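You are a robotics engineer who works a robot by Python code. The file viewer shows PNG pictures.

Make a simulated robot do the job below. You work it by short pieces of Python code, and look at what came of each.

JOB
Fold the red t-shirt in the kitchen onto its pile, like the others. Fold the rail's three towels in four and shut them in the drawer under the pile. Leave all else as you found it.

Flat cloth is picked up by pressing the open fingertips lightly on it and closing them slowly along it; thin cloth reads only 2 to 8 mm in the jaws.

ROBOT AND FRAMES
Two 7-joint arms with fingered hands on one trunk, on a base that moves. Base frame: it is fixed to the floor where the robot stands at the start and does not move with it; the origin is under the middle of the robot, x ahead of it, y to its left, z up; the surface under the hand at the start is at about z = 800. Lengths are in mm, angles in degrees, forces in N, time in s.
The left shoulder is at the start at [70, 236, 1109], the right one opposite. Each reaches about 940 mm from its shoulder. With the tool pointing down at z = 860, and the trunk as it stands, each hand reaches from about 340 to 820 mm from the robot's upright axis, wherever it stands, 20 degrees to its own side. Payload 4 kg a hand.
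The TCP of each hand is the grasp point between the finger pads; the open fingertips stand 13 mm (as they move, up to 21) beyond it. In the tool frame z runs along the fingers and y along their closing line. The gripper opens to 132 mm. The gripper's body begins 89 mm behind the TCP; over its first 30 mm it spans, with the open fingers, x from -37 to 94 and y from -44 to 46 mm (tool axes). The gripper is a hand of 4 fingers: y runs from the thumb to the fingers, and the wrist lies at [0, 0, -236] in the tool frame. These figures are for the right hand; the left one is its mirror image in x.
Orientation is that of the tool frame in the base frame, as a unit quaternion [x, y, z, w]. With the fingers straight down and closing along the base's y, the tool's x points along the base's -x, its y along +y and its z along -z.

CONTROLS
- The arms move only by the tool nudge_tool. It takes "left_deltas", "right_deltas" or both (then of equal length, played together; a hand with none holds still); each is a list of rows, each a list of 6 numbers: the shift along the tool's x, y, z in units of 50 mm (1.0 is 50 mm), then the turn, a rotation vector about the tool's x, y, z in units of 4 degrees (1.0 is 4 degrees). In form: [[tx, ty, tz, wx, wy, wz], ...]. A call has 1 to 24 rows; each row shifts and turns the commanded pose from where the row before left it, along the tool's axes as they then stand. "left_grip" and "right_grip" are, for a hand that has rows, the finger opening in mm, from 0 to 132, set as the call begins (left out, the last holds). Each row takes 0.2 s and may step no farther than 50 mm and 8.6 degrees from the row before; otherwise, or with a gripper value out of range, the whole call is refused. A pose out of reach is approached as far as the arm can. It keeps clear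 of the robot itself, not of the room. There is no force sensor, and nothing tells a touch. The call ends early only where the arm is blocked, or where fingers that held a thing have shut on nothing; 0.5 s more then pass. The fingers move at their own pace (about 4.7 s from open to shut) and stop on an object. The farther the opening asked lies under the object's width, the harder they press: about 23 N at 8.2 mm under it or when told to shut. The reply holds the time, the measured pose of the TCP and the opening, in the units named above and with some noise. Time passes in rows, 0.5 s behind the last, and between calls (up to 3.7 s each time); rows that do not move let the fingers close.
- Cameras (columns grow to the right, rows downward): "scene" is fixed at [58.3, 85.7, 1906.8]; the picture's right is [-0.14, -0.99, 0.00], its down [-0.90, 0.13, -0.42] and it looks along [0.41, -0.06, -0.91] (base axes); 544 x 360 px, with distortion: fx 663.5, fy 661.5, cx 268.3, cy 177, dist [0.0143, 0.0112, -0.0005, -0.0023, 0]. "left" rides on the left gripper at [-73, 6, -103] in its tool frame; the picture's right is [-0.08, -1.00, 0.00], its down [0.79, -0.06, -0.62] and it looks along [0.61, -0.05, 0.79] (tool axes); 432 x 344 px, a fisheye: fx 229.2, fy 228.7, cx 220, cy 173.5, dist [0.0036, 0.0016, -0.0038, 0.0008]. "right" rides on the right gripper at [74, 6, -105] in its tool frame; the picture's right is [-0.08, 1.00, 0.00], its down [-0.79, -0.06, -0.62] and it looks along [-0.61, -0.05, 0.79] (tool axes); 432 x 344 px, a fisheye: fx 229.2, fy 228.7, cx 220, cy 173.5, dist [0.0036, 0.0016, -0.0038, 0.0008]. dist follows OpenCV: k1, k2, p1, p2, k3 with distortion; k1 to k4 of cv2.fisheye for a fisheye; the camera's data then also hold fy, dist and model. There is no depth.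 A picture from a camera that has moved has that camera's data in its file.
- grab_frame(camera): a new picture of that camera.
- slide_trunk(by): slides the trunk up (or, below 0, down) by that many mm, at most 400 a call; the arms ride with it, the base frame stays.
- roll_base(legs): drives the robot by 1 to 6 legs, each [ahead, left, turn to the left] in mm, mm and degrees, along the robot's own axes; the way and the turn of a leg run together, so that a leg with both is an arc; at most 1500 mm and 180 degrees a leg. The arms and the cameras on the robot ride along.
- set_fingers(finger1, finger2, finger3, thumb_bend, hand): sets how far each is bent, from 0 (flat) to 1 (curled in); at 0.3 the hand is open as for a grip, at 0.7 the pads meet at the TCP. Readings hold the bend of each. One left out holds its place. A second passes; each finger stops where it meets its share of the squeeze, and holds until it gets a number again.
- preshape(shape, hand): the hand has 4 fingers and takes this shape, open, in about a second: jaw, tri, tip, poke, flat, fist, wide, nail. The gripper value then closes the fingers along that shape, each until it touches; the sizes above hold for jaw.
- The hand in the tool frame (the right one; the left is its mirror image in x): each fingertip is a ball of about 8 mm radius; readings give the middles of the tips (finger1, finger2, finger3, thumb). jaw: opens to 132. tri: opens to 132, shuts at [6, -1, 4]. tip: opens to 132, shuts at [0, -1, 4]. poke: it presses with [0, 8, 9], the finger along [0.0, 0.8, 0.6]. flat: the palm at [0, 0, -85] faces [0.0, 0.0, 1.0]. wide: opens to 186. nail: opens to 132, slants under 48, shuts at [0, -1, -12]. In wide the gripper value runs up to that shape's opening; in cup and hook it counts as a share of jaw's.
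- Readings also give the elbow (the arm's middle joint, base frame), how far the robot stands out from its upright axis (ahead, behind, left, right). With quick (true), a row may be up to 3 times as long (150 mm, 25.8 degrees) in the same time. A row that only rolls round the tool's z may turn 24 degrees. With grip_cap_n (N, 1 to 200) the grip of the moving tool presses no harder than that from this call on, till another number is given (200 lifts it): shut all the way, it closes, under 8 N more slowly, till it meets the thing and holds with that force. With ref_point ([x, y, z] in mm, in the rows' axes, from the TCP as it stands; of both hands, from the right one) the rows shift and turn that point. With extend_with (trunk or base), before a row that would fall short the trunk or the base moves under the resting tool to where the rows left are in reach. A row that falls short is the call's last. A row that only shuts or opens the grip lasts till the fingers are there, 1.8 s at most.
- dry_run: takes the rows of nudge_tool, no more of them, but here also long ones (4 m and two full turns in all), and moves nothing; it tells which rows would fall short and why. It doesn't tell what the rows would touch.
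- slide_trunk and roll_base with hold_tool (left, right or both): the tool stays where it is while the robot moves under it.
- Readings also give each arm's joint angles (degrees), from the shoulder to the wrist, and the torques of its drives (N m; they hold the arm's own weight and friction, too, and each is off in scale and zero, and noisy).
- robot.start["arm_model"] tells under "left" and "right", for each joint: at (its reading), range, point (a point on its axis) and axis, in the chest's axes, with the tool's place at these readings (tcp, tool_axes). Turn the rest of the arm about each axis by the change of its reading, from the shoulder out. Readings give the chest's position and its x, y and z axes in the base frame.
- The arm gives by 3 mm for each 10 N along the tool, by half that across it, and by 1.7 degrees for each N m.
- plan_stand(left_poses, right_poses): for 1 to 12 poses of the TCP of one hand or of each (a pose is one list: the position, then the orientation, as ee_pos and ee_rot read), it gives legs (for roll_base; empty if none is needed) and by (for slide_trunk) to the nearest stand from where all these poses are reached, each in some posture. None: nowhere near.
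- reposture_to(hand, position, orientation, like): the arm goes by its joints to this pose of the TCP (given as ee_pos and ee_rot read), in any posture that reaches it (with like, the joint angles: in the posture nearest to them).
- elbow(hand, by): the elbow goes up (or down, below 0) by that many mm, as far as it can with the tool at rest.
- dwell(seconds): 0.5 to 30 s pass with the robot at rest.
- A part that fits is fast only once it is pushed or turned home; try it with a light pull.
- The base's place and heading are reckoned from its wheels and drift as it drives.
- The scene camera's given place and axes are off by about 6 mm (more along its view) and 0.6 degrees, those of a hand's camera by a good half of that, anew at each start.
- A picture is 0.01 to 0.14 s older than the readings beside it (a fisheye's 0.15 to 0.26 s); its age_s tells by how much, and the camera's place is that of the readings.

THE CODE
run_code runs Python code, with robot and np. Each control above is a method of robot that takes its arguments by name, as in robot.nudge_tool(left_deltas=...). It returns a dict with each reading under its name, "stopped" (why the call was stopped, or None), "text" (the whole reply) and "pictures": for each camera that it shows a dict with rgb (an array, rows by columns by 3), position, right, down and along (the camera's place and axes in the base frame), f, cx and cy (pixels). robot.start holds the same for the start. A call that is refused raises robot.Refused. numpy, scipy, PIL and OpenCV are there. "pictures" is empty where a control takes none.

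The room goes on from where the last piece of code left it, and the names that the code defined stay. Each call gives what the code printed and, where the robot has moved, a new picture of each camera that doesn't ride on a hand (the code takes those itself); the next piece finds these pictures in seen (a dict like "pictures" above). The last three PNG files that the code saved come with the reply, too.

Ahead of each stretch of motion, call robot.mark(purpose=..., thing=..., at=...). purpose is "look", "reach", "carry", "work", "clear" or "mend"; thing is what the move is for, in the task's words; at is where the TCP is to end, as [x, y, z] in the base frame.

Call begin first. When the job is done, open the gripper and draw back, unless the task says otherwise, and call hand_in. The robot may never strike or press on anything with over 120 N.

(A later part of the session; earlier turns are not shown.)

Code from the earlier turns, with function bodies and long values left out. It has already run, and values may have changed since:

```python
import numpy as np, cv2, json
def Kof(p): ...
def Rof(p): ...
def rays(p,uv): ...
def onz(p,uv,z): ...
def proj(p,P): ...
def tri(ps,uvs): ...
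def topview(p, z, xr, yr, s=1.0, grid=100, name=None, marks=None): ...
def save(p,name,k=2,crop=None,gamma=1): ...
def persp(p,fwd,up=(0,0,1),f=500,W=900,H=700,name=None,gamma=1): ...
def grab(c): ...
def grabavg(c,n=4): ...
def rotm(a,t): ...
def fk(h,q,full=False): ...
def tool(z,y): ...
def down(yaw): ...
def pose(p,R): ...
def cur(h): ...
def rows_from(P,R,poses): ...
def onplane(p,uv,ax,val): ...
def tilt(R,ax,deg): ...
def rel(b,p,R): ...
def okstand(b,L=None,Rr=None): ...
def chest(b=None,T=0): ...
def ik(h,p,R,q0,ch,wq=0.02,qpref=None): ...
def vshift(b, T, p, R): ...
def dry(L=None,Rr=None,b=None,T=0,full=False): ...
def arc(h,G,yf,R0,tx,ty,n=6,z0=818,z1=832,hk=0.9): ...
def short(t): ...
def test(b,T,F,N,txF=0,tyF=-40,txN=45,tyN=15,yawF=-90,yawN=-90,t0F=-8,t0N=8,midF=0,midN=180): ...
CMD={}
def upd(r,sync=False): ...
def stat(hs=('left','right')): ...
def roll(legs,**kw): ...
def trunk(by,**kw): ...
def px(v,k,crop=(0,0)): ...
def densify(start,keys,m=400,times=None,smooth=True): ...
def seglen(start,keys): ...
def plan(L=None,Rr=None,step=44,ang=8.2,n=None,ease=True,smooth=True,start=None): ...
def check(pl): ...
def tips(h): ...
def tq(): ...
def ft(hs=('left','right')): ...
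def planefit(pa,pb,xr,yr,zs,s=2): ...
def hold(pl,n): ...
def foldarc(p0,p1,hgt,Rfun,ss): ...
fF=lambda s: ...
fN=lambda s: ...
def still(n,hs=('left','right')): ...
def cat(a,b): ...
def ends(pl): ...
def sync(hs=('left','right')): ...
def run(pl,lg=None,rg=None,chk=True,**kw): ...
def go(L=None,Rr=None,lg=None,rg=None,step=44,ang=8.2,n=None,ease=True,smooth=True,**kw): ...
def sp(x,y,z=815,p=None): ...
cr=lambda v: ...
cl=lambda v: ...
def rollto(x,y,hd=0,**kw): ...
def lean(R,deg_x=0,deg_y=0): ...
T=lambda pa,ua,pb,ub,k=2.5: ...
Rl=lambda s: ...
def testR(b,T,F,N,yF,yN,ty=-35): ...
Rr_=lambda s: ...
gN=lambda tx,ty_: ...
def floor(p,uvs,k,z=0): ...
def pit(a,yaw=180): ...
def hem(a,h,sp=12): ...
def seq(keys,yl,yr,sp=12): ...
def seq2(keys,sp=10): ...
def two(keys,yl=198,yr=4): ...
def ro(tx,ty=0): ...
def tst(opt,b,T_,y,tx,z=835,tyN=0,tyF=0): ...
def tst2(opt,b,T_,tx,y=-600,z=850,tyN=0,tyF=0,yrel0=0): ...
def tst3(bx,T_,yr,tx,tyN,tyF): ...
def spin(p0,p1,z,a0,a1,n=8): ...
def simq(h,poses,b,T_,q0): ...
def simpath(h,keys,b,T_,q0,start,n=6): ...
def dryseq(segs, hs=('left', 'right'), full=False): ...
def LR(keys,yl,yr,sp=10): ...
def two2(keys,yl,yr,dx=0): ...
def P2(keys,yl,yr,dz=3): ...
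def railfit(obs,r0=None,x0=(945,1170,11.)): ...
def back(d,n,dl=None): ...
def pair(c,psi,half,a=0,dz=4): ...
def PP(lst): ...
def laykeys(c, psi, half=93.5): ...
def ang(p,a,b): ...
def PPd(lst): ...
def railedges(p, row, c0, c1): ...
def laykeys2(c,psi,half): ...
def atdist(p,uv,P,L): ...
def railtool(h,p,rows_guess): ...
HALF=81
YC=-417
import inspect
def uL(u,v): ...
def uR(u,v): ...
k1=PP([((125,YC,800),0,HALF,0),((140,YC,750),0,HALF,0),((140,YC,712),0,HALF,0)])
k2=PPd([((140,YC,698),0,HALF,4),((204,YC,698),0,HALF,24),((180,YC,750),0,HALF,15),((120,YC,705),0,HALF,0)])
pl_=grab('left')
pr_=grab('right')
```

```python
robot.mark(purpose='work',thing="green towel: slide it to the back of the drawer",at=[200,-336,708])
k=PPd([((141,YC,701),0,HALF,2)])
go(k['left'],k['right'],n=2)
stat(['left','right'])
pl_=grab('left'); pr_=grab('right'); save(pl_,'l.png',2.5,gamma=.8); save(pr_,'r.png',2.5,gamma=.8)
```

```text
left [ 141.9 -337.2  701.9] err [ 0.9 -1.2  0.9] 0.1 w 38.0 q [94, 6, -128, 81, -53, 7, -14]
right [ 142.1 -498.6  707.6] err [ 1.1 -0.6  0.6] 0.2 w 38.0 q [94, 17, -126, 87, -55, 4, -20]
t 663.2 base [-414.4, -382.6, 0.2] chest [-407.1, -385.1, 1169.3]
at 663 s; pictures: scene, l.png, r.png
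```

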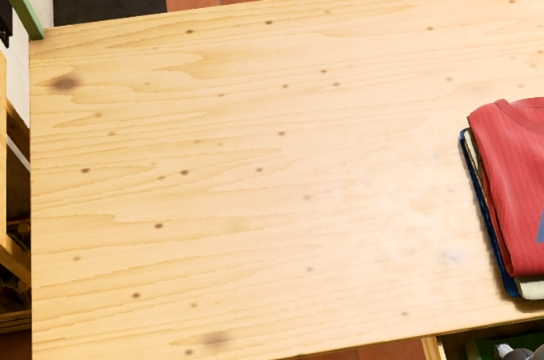

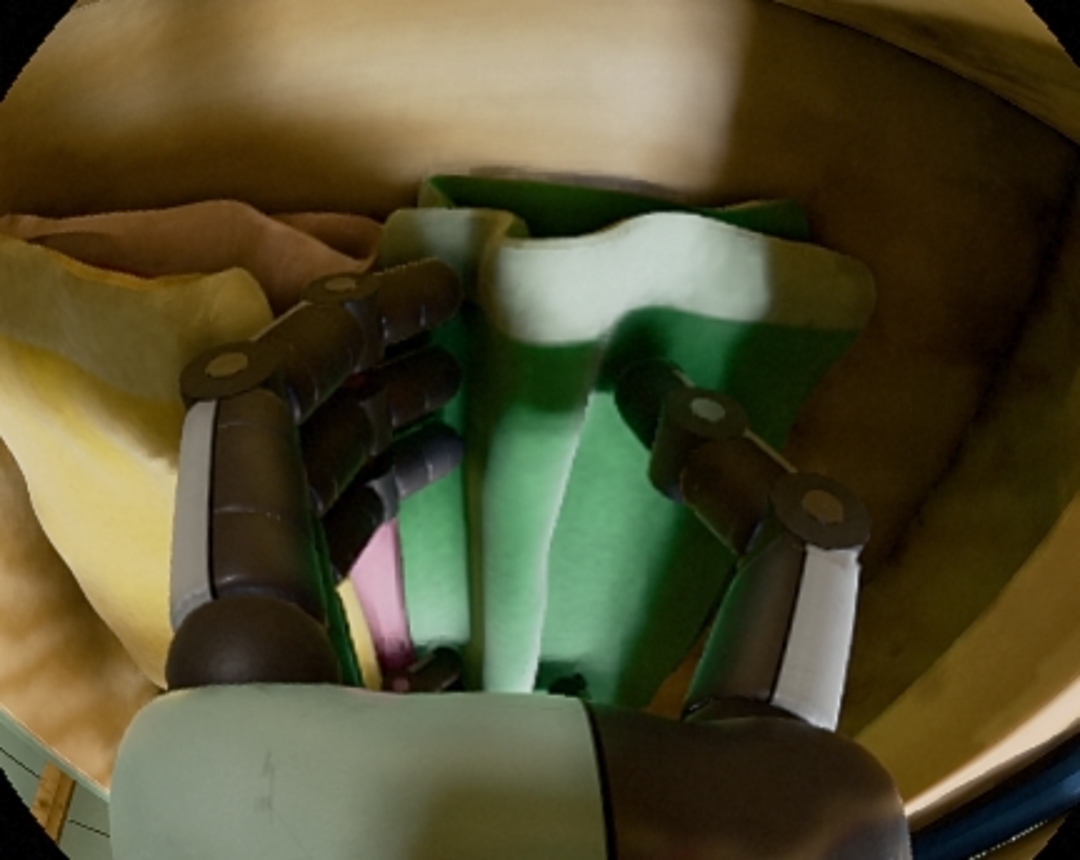

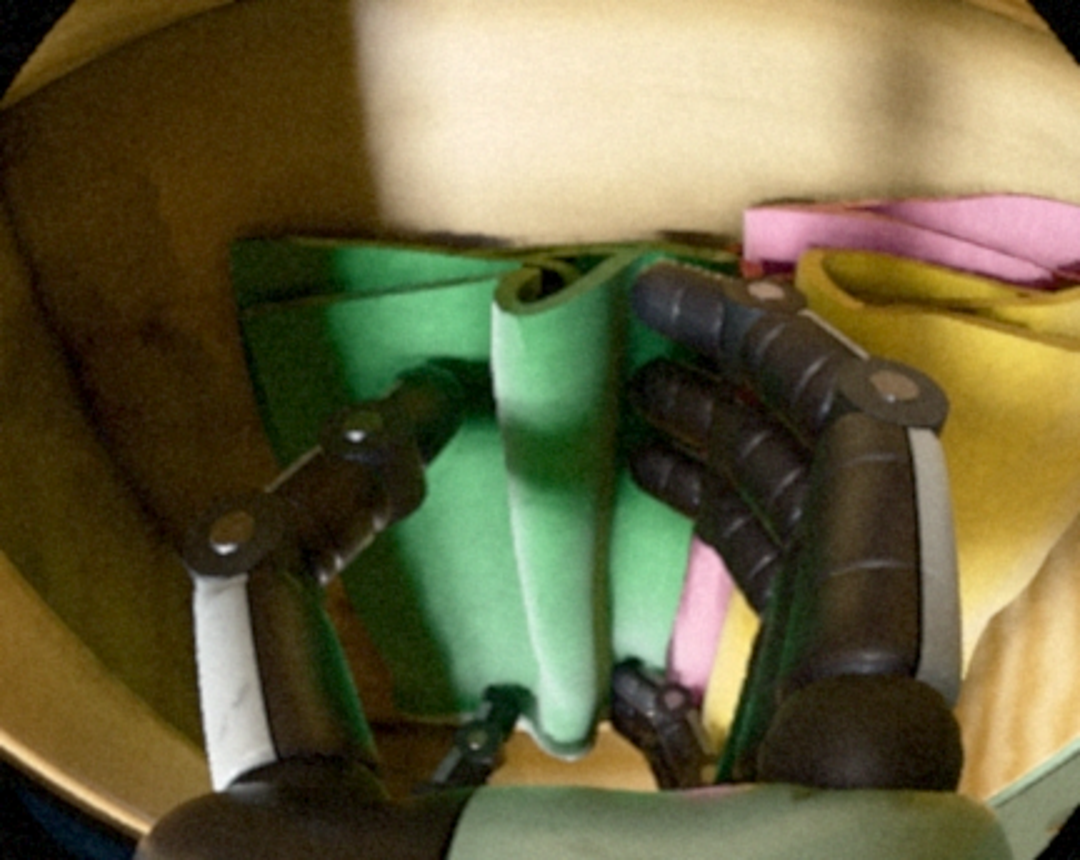

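```python
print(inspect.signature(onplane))
p0,R0=cur('left')
def toolpt(u,v,xo):
    P=onplane(pl_,px((u,v),2.5),p0+R0[:,0]*xo,R0[:,0]); return np.round(R0.T@(P-p0),0)
for nm,u,xo in [('thumb tip',(645,392),0),('disc1',(707,408),-10),('disc2',(820,505),-11),('outer knuckle',(872,520),-5),('outer link',(845,700),-8),('f disc1',(342,286),-32),('f disc2',(226,365),-33)]:
    try: print(nm,toolpt(*u,xo))
    except Exception as e: print(nm,e)
print([np.round(onz(pl_,px(u,2.5),775)) for u in [(1078,500),(960,620),(850,715)]])
print([np.round(onz(pr_,px(u,2.5),781)) for u in [(2,465),(110,650),(210,745)]])
```

```text
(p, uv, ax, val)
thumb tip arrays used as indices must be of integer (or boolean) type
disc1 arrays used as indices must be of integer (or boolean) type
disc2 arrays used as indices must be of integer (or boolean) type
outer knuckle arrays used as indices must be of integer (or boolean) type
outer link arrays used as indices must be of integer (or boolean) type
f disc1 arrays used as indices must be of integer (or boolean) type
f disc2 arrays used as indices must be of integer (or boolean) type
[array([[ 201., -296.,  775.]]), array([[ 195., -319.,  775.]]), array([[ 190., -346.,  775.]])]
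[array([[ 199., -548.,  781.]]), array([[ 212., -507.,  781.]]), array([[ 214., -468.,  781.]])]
at 663 s; pictures: none, as the robot has not moved
```

```python
def toolpt(u,v,xo):
    P=onplane(pl_,px((u,v),2.5),1,p0[1]-xo); return np.round(R0.T@(P-p0),0)
for nm,u,xo in [('thumb tip',(645,392),0),('disc1',(707,408),-10),('disc2',(820,505),-11),('outer knuckle',(872,520),-5),('outer link',(845,700),-8),('f disc1',(342,286),-32),('f disc2',(226,365),-33)]:
    print(nm,toolpt(*u,xo))
for X_ in (238,245):
  print([np.round(onplane(pl_,px(u,2.5),0,X_)) for u in [(1078,500),(960,620),(850,715),(1078,565),(900,740),(1078,650),(895,785)]])
  print([np.round(onplane(pr_,px(u,2.5),0,X_)) for u in [(2,465),(110,650),(210,745),(2,720),(130,805)]])
```

```text
Traceback (most recent call last):
  File "code206", line 4, in <module>
    print(nm,toolpt(*u,xo))
             ~~~~~~^^^^^^^
  File "code206", line 2, in toolpt
    P=onplane(pl_,px((u,v),2.5),1,p0[1]-xo); return np.round(R0.T@(P-p0),0)
                                                             ~~~~^^~~~~~
ValueError: matmul: Input operand 1 has a mismatch in its core dimension 0, with gufunc signature (n?,k),(k,m?)->(n?,m?) (size 1 is different from 3)
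at 663 s; pictures: none, as the robot has not moved
```

```python
print(cur('left'), CMD['left'])
print(px((645,392),2.5), onplane(pl_,px((645,392),2.5),1,-336))
```

```text
(array([ 141.9, -337.2,  701.9]), array([[-2.49997250e-05, -9.99375007e-01,  3.53496112e-02],
       [-9.99999000e-01, -2.49997250e-05, -1.41398445e-03],
       [ 1.41398445e-03, -3.53496112e-02, -9.99374007e-01]])) (array([ 141., -336.,  701.]), array([[-1.66452139e-16, -9.99390827e-01,  3.48994967e-02],
       [-1.00000000e+00,  1.66614769e-16,  3.46944695e-18],
       [-6.93889390e-18, -3.48994967e-02, -9.99390827e-01]]))
(257.7, 156.5) [[ 164. -336.  698.]]
at 663 s; pictures: none, as the robot has not moved
```

```python
def toolpt(u,v,xo):
    P=np.ravel(onplane(pl_,px((u,v),2.5),1,p0[1]-xo)); return np.round(R0.T@(P-p0),0)
for nm,u,xo in [('thumb tip',(645,392),0),('disc1',(707,408),-10),('disc2',(820,505),-11),('outer knuckle',(872,520),-5),('outer link',(845,700),-8),('f disc1',(342,286),-32),('f disc2',(226,365),-33)]:
    print(nm,toolpt(*u,xo))
for X_ in (238,245):
  print([np.round(np.ravel(onplane(pl_,px(u,2.5),0,X_))) for u in [(1078,500),(960,620),(850,715),(1078,565),(900,740),(1078,650),(895,785)]])
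  print([np.round(np.ravel(onplane(pr_,px(u,2.5),0,X_))) for u in [(2,465),(110,650),(210,745),(2,720),(130,805)]])
```

```text
thumb tip [ -0. -23.   7.]
disc1 [-10. -32. -13.]
disc2 [-11. -46. -41.]
outer knuckle [ -5. -62. -39.]
outer link [ -8. -39. -76.]
f disc1 [-32.  39. -14.]
f disc2 [-33.  47. -43.]
[array([ 238., -313.,  758.]), array([ 238., -356.,  754.]), array([ 238., -413.,  749.]), array([ 238., -322.,  767.]), array([ 238., -394.,  767.]), array([ 238., -332.,  780.]), array([ 238., -403.,  778.])]
[array([ 238., -533.,  763.]), array([ 238., -485.,  771.]), array([ 238., -438.,  772.]), array([ 238., -503.,  800.]), array([ 238., -460.,  800.])]
[array([ 245., -316.,  755.]), array([ 245., -363.,  750.]), array([ 245., -423.,  746.]), array([ 245., -325.,  765.]), array([ 245., -403.,  765.]), array([ 245., -336.,  778.]), array([ 245., -412.,  776.])]
[array([ 245., -530.,  760.]), array([ 245., -479.,  768.]), array([ 245., -429.,  769.]), array([ 245., -498.,  799.]), array([ 245., -453.,  799.])]
at 663 s; pictures: none, as the robot has not moved
```

```python
def fk(xt,zt,a,dy=27):
    r=np.radians(a); return ((xt+dy*np.cos(r)-5*np.sin(r),YC,zt+dy*np.sin(r)+5*np.cos(r)),0,HALF,a)
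k=PPd([fk(128,694.5,6),fk(142,694.5,13),fk(156,694.5,20),fk(168,694.5,26)])
print([np.round(p) for p,_ in k['left']])
go(k['left'],k['right'],n=8)
stat(['left','right'])
pl_=grab('left'); pr_=grab('right'); save(pl_,'l.png',2.5,gamma=.8); save(pr_,'r.png',2.5,gamma=.8)
```

```text
[array([ 154., -336.,  702.]), array([ 167., -336.,  705.]), array([ 180., -336.,  708.]), array([ 190., -336.,  711.])]
left [ 189.9 -336.7  711.5] err [-0.2 -0.7  0.7] 0.3 w 38.0 q [91, 10, -125, 90, -51, -24, -11]
right [ 190.  -498.9  716.3] err [-0.1 -0.9 -0.5] 0.2 w 37.4 q [93, 22, -126, 97, -48, -26, -18]
t 665.4 base [-414.4, -382.6, 0.2] chest [-407.4, -384.8, 1171.5]
at 665 s; pictures: scene, l.png, r.png
```

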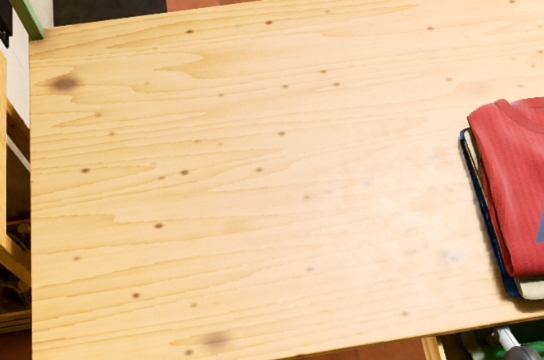

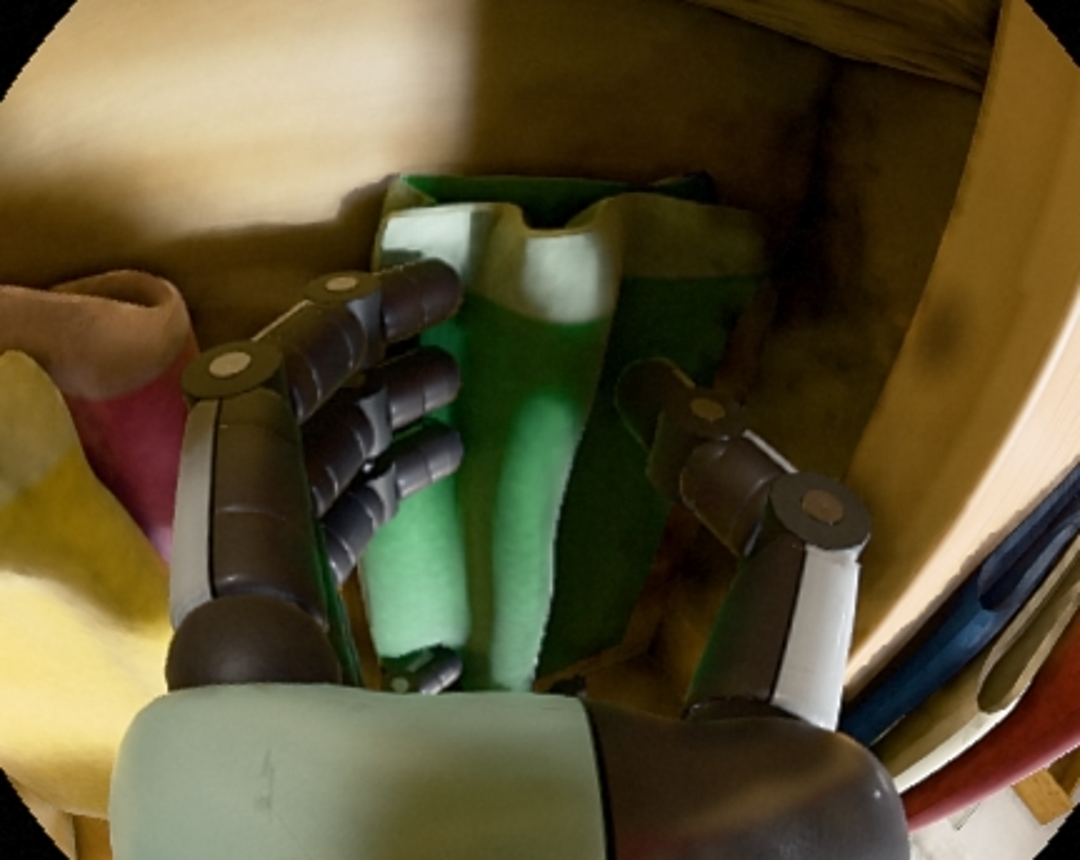

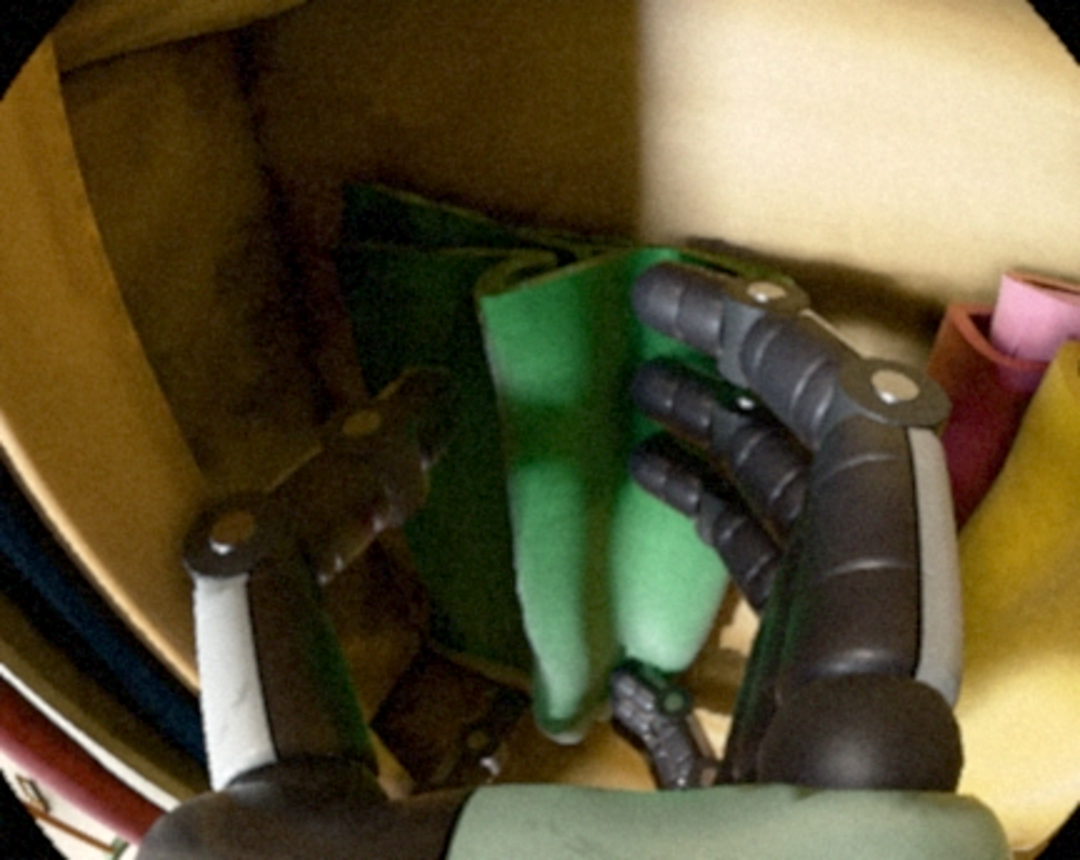

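```python
robot.mark(purpose='work',thing="green towel: pinch its folded edge and lay it out flat",at=[125,-336,705])
k=PPd([((188,YC,707),0,HALF,20)])
go(k['left'],k['right'],lg=0,rg=0,n=7)
stat(['left','right'])
pl_=grab('left'); pr_=grab('right'); save(pl_,'l.png',2.5,gamma=.7); save(pr_,'r.png',2.5,gamma=.7)
```

```text
left [ 187.9 -337.9  707.1] err [-0.1 -1.9  0.1] 0.1 w 0.0 q [91, 10, -123, 86, -52, -16, -14]
right [ 189.4 -499.   712.7] err [ 1.4 -1.  -0.3] 0.3 w 0.0 q [93, 21, -124, 93, -50, -18, -20]
t 668.0 base [-414.4, -382.6, 0.2] chest [-406.4, -384.7, 1171.6]
at 668 s; pictures: scene, l.png, r.png
```

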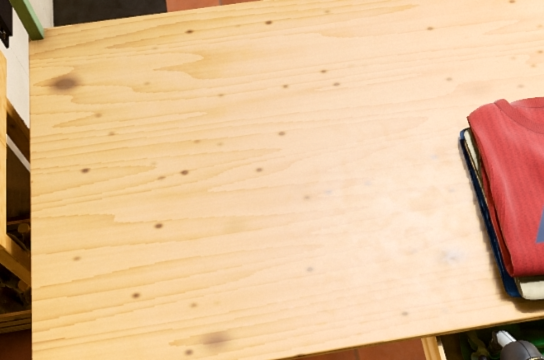

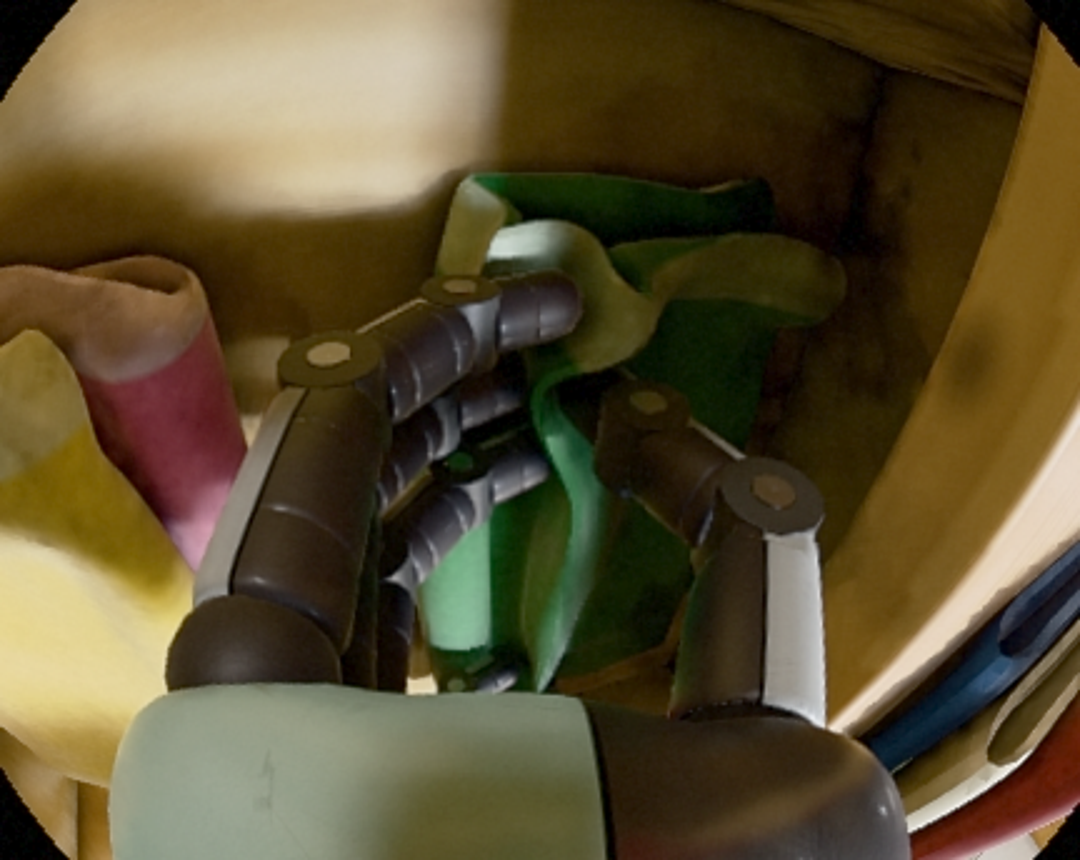

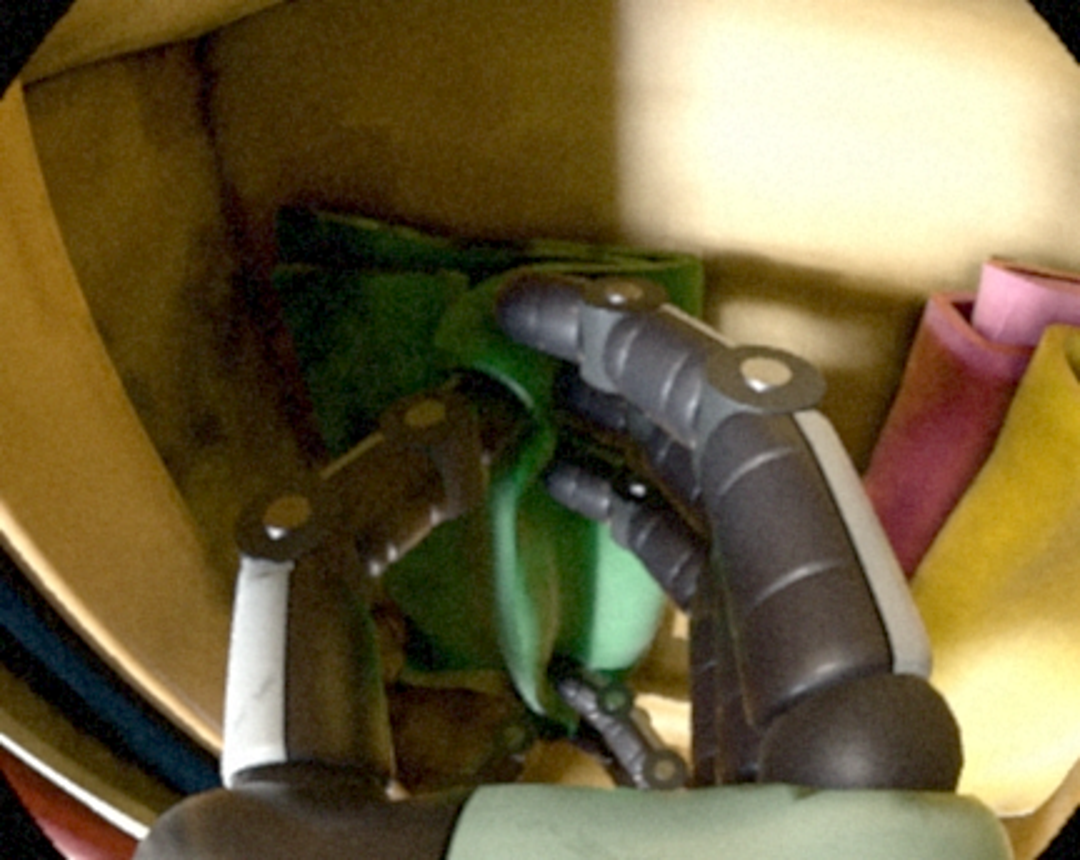

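```python
k=PPd([((178,YC,728),0,HALF,21),((164,YC,745),0,HALF,22),((150,YC,742),0,HALF,22)])
go(k['left'],k['right'],n=7)
stat(['left','right'])
pl_=grab('left'); pr_=grab('right'); save(pl_,'l.png',2.5,gamma=.7); save(pr_,'r.png',2.5,gamma=.7)
```

```text
left [ 150.1 -337.   742. ] err [ 0.1 -1.   0. ] 0.3 w 0.0 q [95, 13, -121, 99, -57, -22, -6]
right [ 151.8 -499.   747.7] err [ 1.8 -1.  -0.3] 0.2 w 0.0 q [96, 24, -123, 105, -55, -24, -12]
t 670.0 base [-414.4, -382.6, 0.2] chest [-406.4, -384.7, 1171.6]
at 670 s; pictures: scene, l.png, r.png
```

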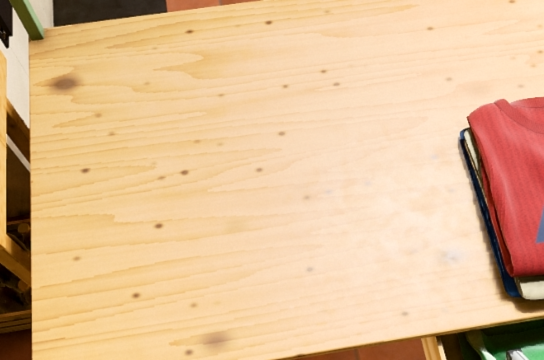

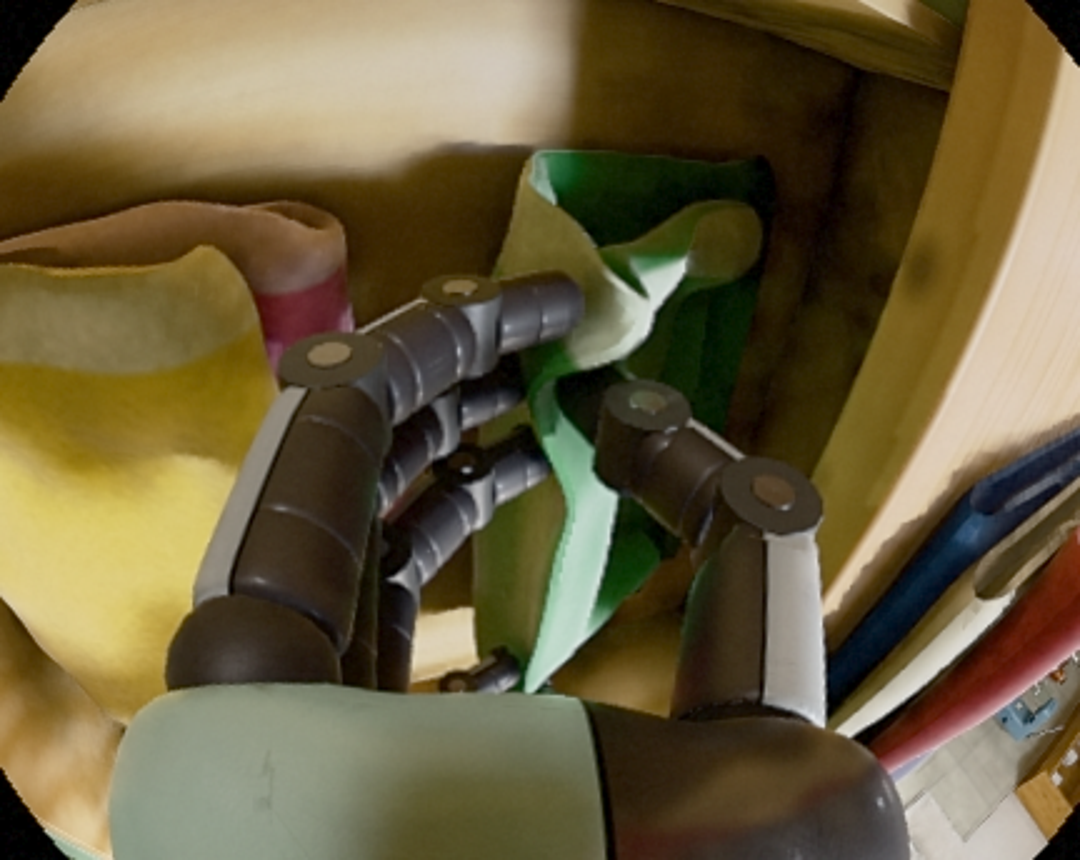

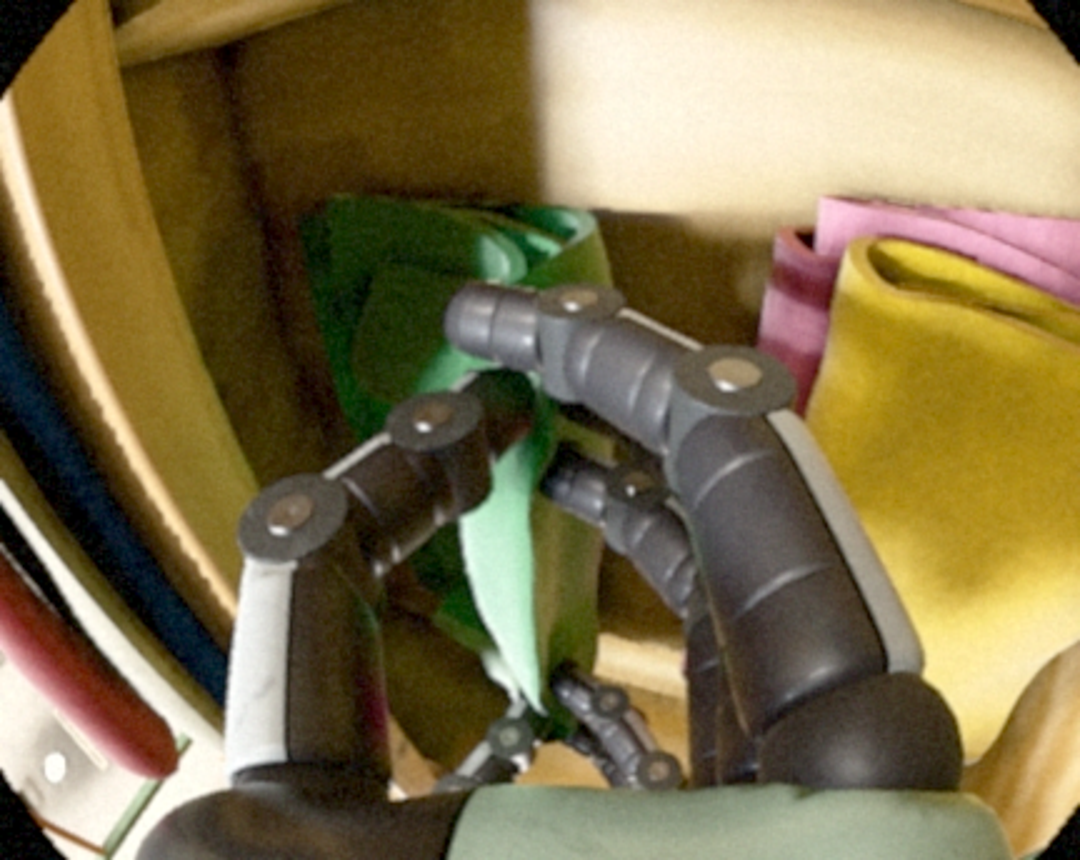

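```python
pl_=grabavg('left',8); pr_=grabavg('right',8)
save(pl_,'l.png',7,crop=(170,45,330,200),gamma=0.5); save(pr_,'r.png',7,crop=(105,60,265,215),gamma=0.5)
from PIL import Image
save(pl_,'a.png',7,crop=(170,190,290,290),gamma=0.5); save(pr_,'b.png',7,crop=(150,215,270,315),gamma=0.5)
A=Image.open('a.png');B=Image.open('b.png');C=Image.new('RGB',(A.width+B.width,A.height));C.paste(A,(0,0));C.paste(B,(A.width,0));
import os
save(pl_,'l.png',7,crop=(170,45,330,200),gamma=0.5); save(pr_,'r.png',7,crop=(105,60,265,215),gamma=0.5);C.save('c.png')
print(pl_['position'],pr_['position'])
```

```text
[ 106.7 -264.3  835.9] [ 106.3 -573.6  842.4]
at 670 s; pictures: l.png, r.png, c.png
```

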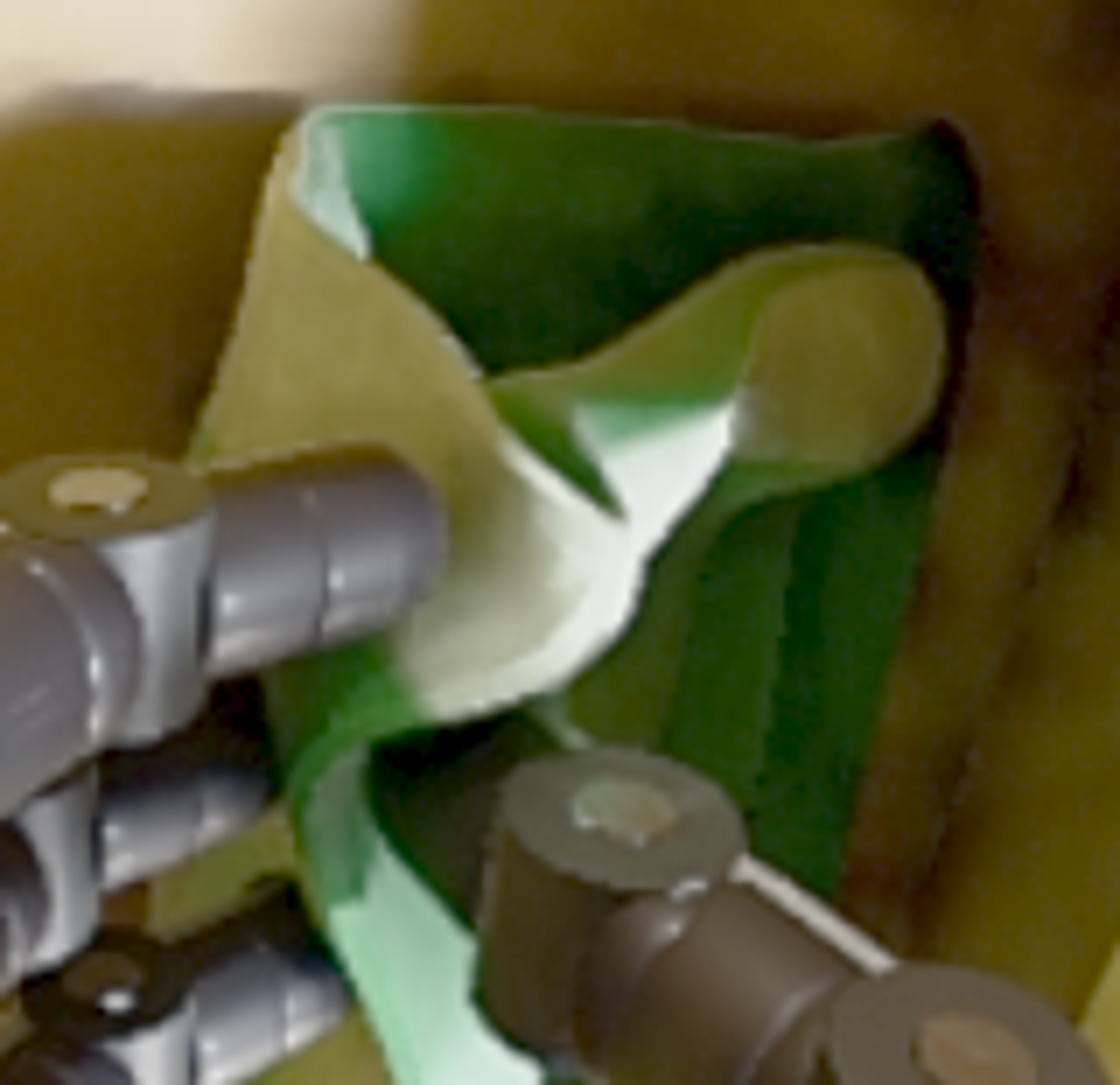

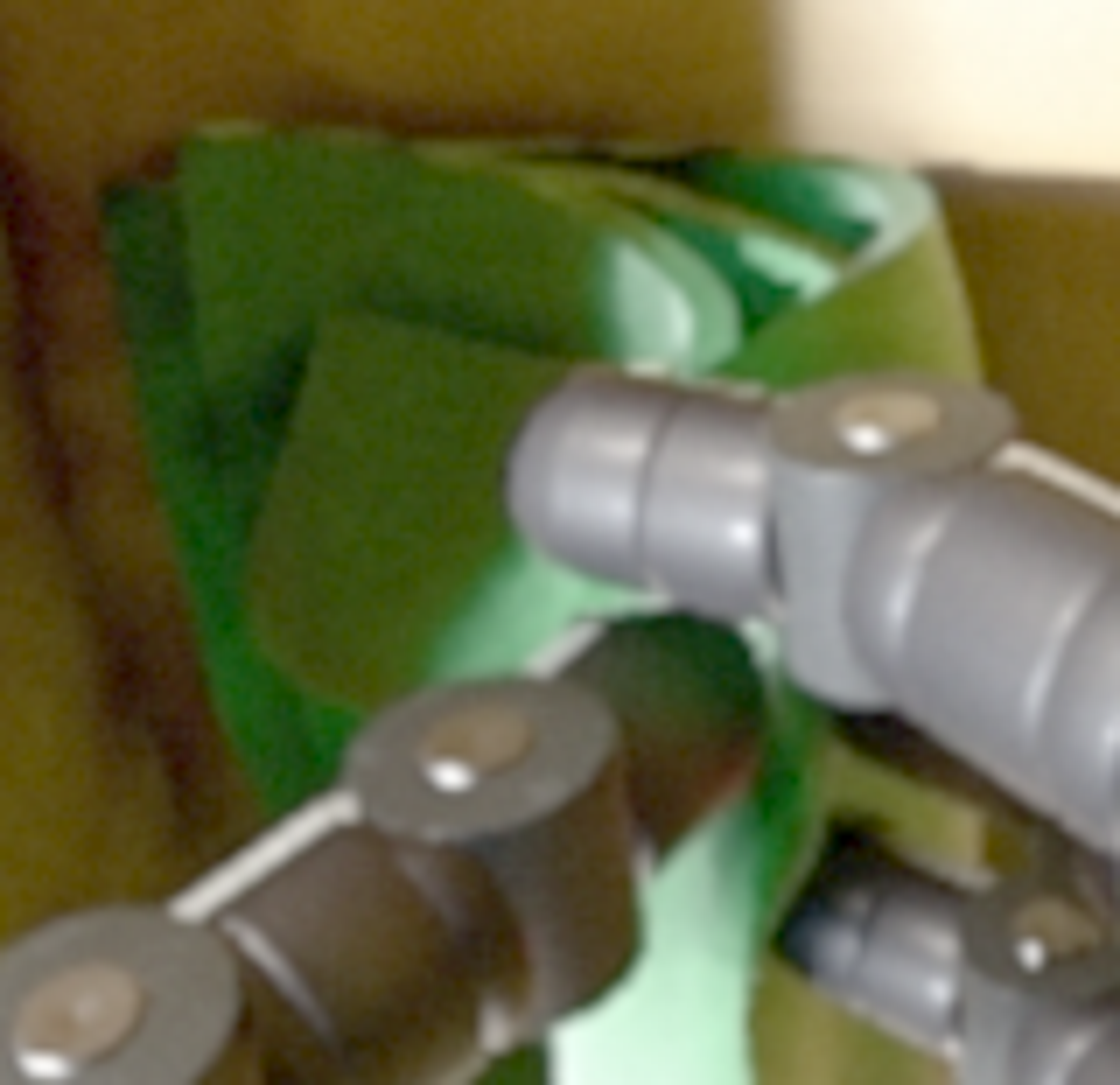

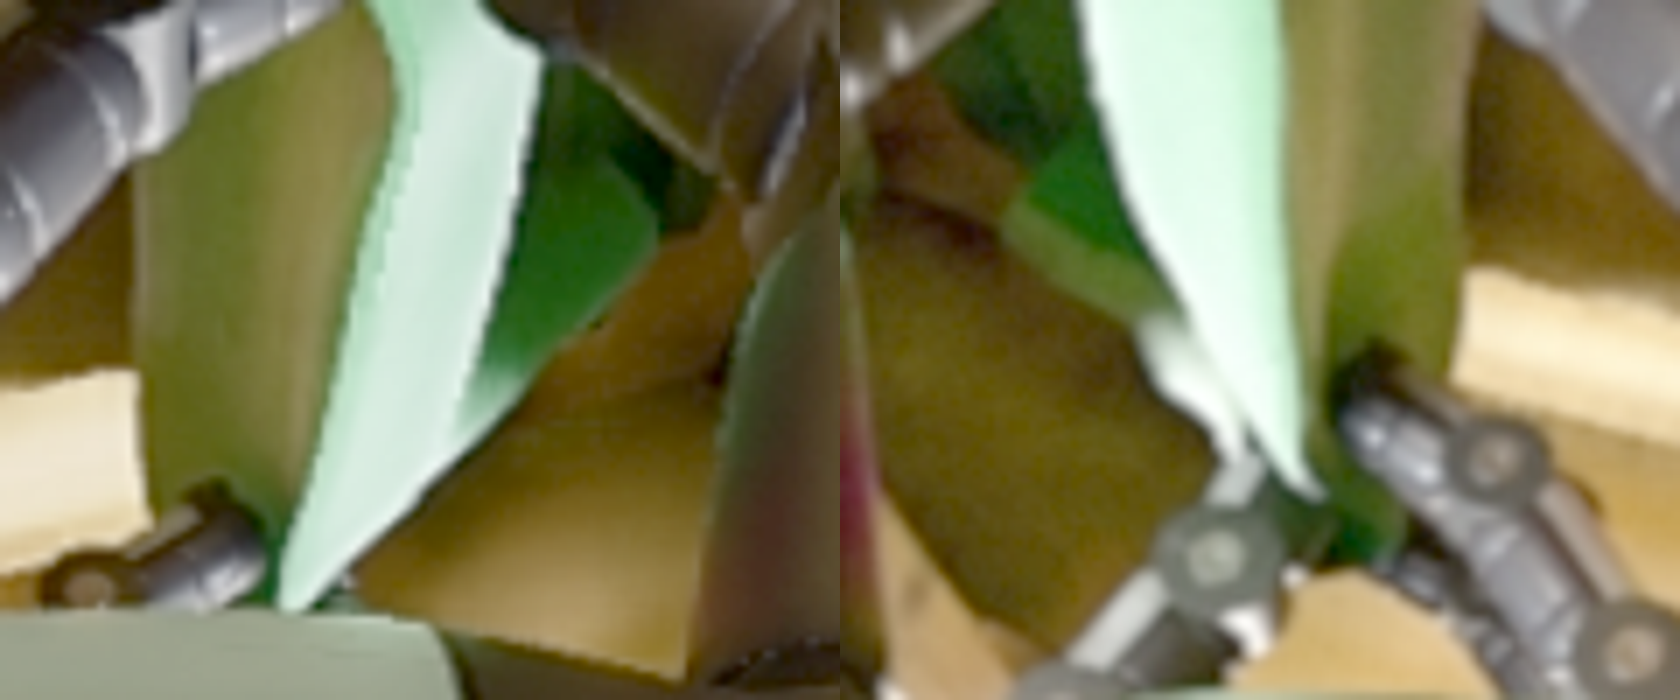

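```python
def cu(x0,y0,u,v,k=7): return (x0+(u+.5)/k-.5,y0+(v+.5)/k-.5)
print('L4 left corner',T(pl_,cu(170,45,925,290),pr_,cu(150,215,165,220),k=1))
print('L4 left band end',T(pl_,cu(170,45,900,450),pr_,cu(150,215,185,185),k=1))
print('L4 right corner',T(pl_,cu(170,190,655,235),pr_,cu(105,60,330,318),k=1))
print('L4 right bulge',T(pl_,cu(170,190,610,160),pr_,cu(105,60,250,590),k=1))
for z in (680,690,700):
    print(z,'left',[np.round(np.ravel(onz(pl_,cu(170,45,*u),z))) for u in [(945,120),(310,110),(835,890),(790,500),(700,560)]])
    print(z,'right',[np.round(np.ravel(onz(pr_,cu(105,60,*u),z+6))) for u in [(105,195),(185,135),(930,190),(735,330),(270,810)]])
for y in (-540,-530):
    print(y,[np.round(np.ravel(onplane(pr_,cu(105,60,*u),1,y))) for u in [(185,135),(420,150),(620,215),(735,330),(700,370),(700,200),(830,270),(930,190),(830,280),(740,355),(330,318),(560,355)]])
for y in (-297,-305):
    print(y,[np.round(np.ravel(onplane(pl_,cu(170,45,*u),1,y))) for u in [(945,120),(310,110),(290,190),(400,290),(490,400),(625,520),(570,400),(490,380),(600,350),(780,250),(900,255)]])
```

```text
L4 left corner (array([ 246.8, -308.8,  702.3]), [9.6, 9.6])
L4 left band end (array([ 240.2, -326.9,  705.4]), [5.5, 5.5])
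L4 right corner (array([ 252.1, -502.3,  680. ]), [1.9, 1.9])
L4 right bulge (array([ 244.4, -471. ,  694.1]), [14.1, 14.1])
680 left [array([ 252., -290.,  680.]), array([ 167., -294.,  680.]), array([ 270., -417.,  680.]), array([ 239., -344.,  680.]), array([ 226., -352.,  680.])]
680 right [array([ 282., -524.,  686.]), array([ 263., -532.,  686.]), array([ 160., -525.,  686.]), array([ 185., -506.,  686.]), array([ 286., -412.,  686.])]
690 left [array([ 243., -288.,  690.]), array([ 163., -292.,  690.]), array([ 259., -407.,  690.]), array([ 231., -339.,  690.]), array([ 219., -346.,  690.])]
690 right [array([ 270., -528.,  696.]), array([ 253., -535.,  696.]), array([ 157., -528.,  696.]), array([ 180., -511.,  696.]), array([ 274., -422.,  696.])]
700 left [array([ 233., -287.,  700.]), array([ 159., -290.,  700.]), array([ 249., -397.,  700.]), array([ 222., -334.,  700.]), array([ 211., -341.,  700.])]
700 right [array([ 259., -531.,  706.]), array([ 243., -538.,  706.]), array([ 153., -531.,  706.]), array([ 175., -515.,  706.]), array([ 263., -433.,  706.])]
-540 [array([ 234., -540.,  715.]), array([ 194., -540.,  726.]), array([ 164., -540.,  744.]), array([ 145., -540.,  764.]), array([ 145., -540.,  770.]), array([ 159., -540.,  740.]), array([ 144., -540.,  753.]), array([ 143., -540.,  735.]), array([ 143., -540.,  755.]), array([ 144., -540.,  768.]), array([ 174., -540.,  765.]), array([ 154., -540.,  769.])]
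-530 [array([ 272., -530.,  677.]), array([ 220., -530.,  691.]), array([ 181., -530.,  715.]), array([ 157., -530.,  741.]), array([ 156., -530.,  749.]), array([ 175., -530.,  710.]), array([ 155., -530.,  727.]), array([ 154., -530.,  703.]), array([ 154., -530.,  729.]), array([ 155., -530.,  745.]), array([ 195., -530.,  742.]), array([ 168., -530.,  748.])]
-297 [array([ 292., -297.,  636.]), array([ 174., -297.,  663.]), array([ 157., -297.,  702.]), array([ 154., -297.,  734.]), array([ 151., -297.,  756.]), array([ 150., -297.,  773.]), array([ 156., -297.,  756.]), array([ 152., -297.,  752.]), array([ 163., -297.,  748.]), array([ 197., -297.,  721.]), array([ 212., -297.,  721.])]
-305 [array([ 338., -305.,  588.]), array([ 190., -305.,  621.]), array([ 170., -305.,  670.]), array([ 166., -305.,  708.]), array([ 161., -305.,  736.]), array([ 160., -305.,  757.]), array([ 168., -305.,  737.]), array([ 163., -305.,  732.]), array([ 177., -305.,  726.]), array([ 219., -305.,  693.]), array([ 237., -305.,  693.])]
at 670 s; pictures: none, as the robot has not moved
```

```python
k=PPd([((143,YC,730),0,HALF,17),((140,YC,716),0,HALF,12),((140,YC,703),0,HALF,9)])
go(k['left'],k['right'],n=6)
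stat(['left','right'])
pl_=grab('left'); pr_=grab('right'); save(pl_,'l.png',2.5,gamma=.7); save(pr_,'r.png',2.5,gamma=.7)
```

```text
left [ 141.2 -336.9  703.8] err [ 1.2 -0.9  0.8] 0.2 w 0.0 q [91, 11, -121, 87, -57, -7, -14]
right [ 141.2 -498.9  708.8] err [ 1.2 -0.9 -0.2] 0.3 w 0.0 q [93, 21, -123, 94, -55, -8, -18]
t 671.5 base [-414.4, -382.6, 0.2] chest [-406.7, -384.8, 1172.2]
at 672 s; pictures: scene, l.png, r.png
```

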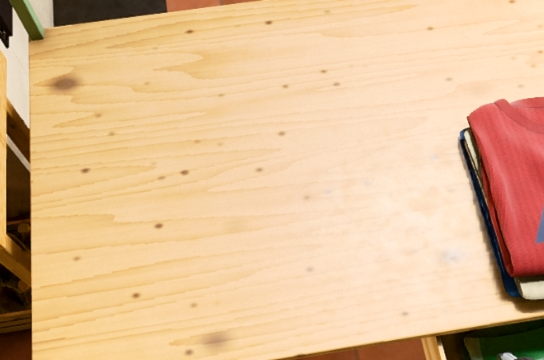

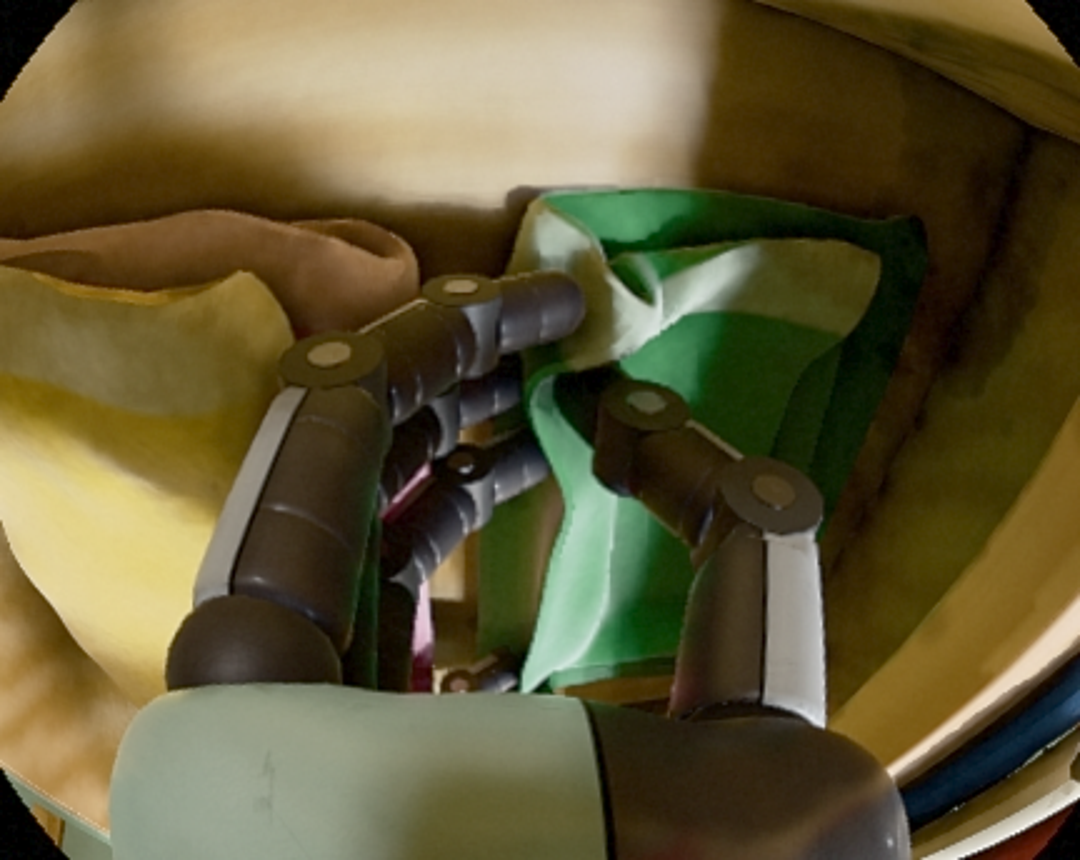

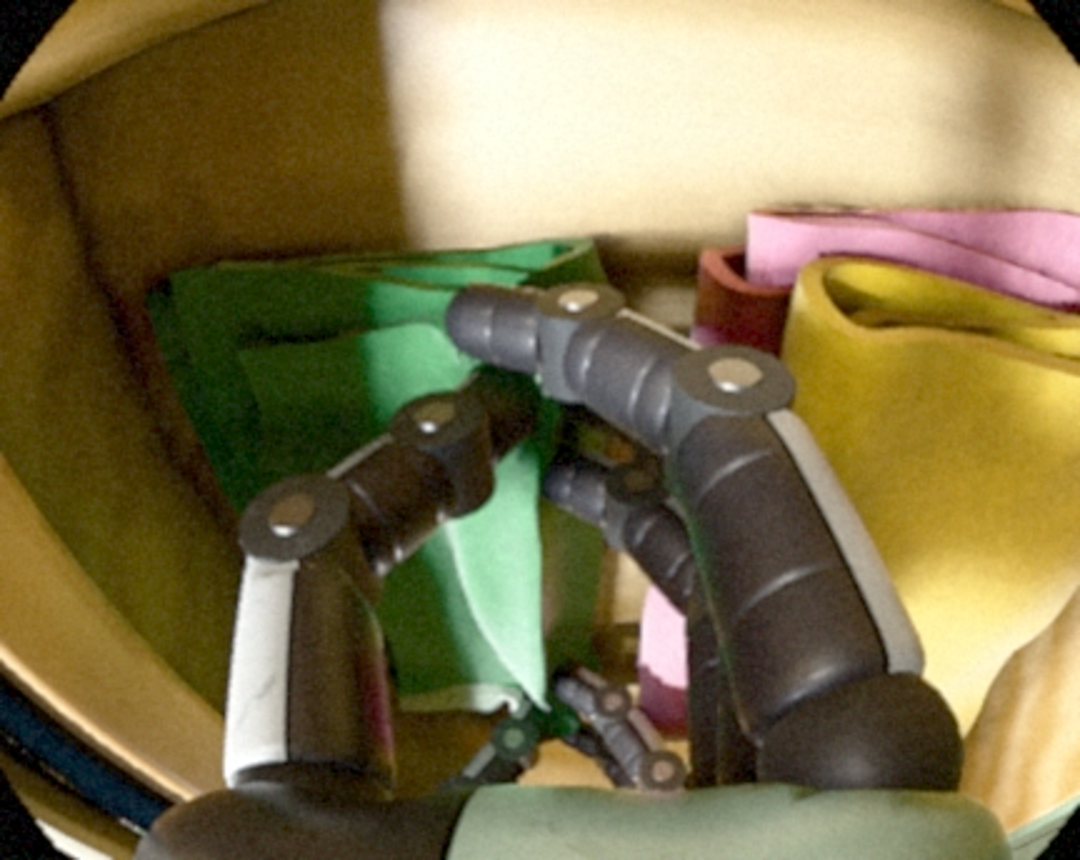

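```python
robot.mark(purpose='clear',thing="green towel",at=[100,-336,850])
k=PPd([((133,YC,704),0,HALF,4)])
go(k['left'],k['right'],lg=22,rg=22,n=4)
k=PPd([((128,YC,722),0,HALF,2),((124,YC,760),0,HALF,3),((110,YC,820),0,HALF,6)])
go(k['left'],k['right'],n=7)
stat(['left','right'])
pl_=grab('left'); pr_=grab('right'); save(pl_,'l.png',2.5,gamma=.7); save(pr_,'r.png',2.5,gamma=.7)
```

```text
left [ 110.5 -336.9  819.4] err [ 0.5 -0.9 -0.6] 0.1 w 22.1 q [103, 15, -114, 100, -67, 3, -6]
right [ 111.3 -499.5  825.7] err [ 1.3 -1.5 -0.3] 0.2 w 21.6 q [106, 26, -117, 106, -66, 2, -11]
t 675.7 base [-414.4, -382.6, 0.2] chest [-406.6, -385.0, 1169.6]
at 676 s; pictures: scene, l.png, r.png
```

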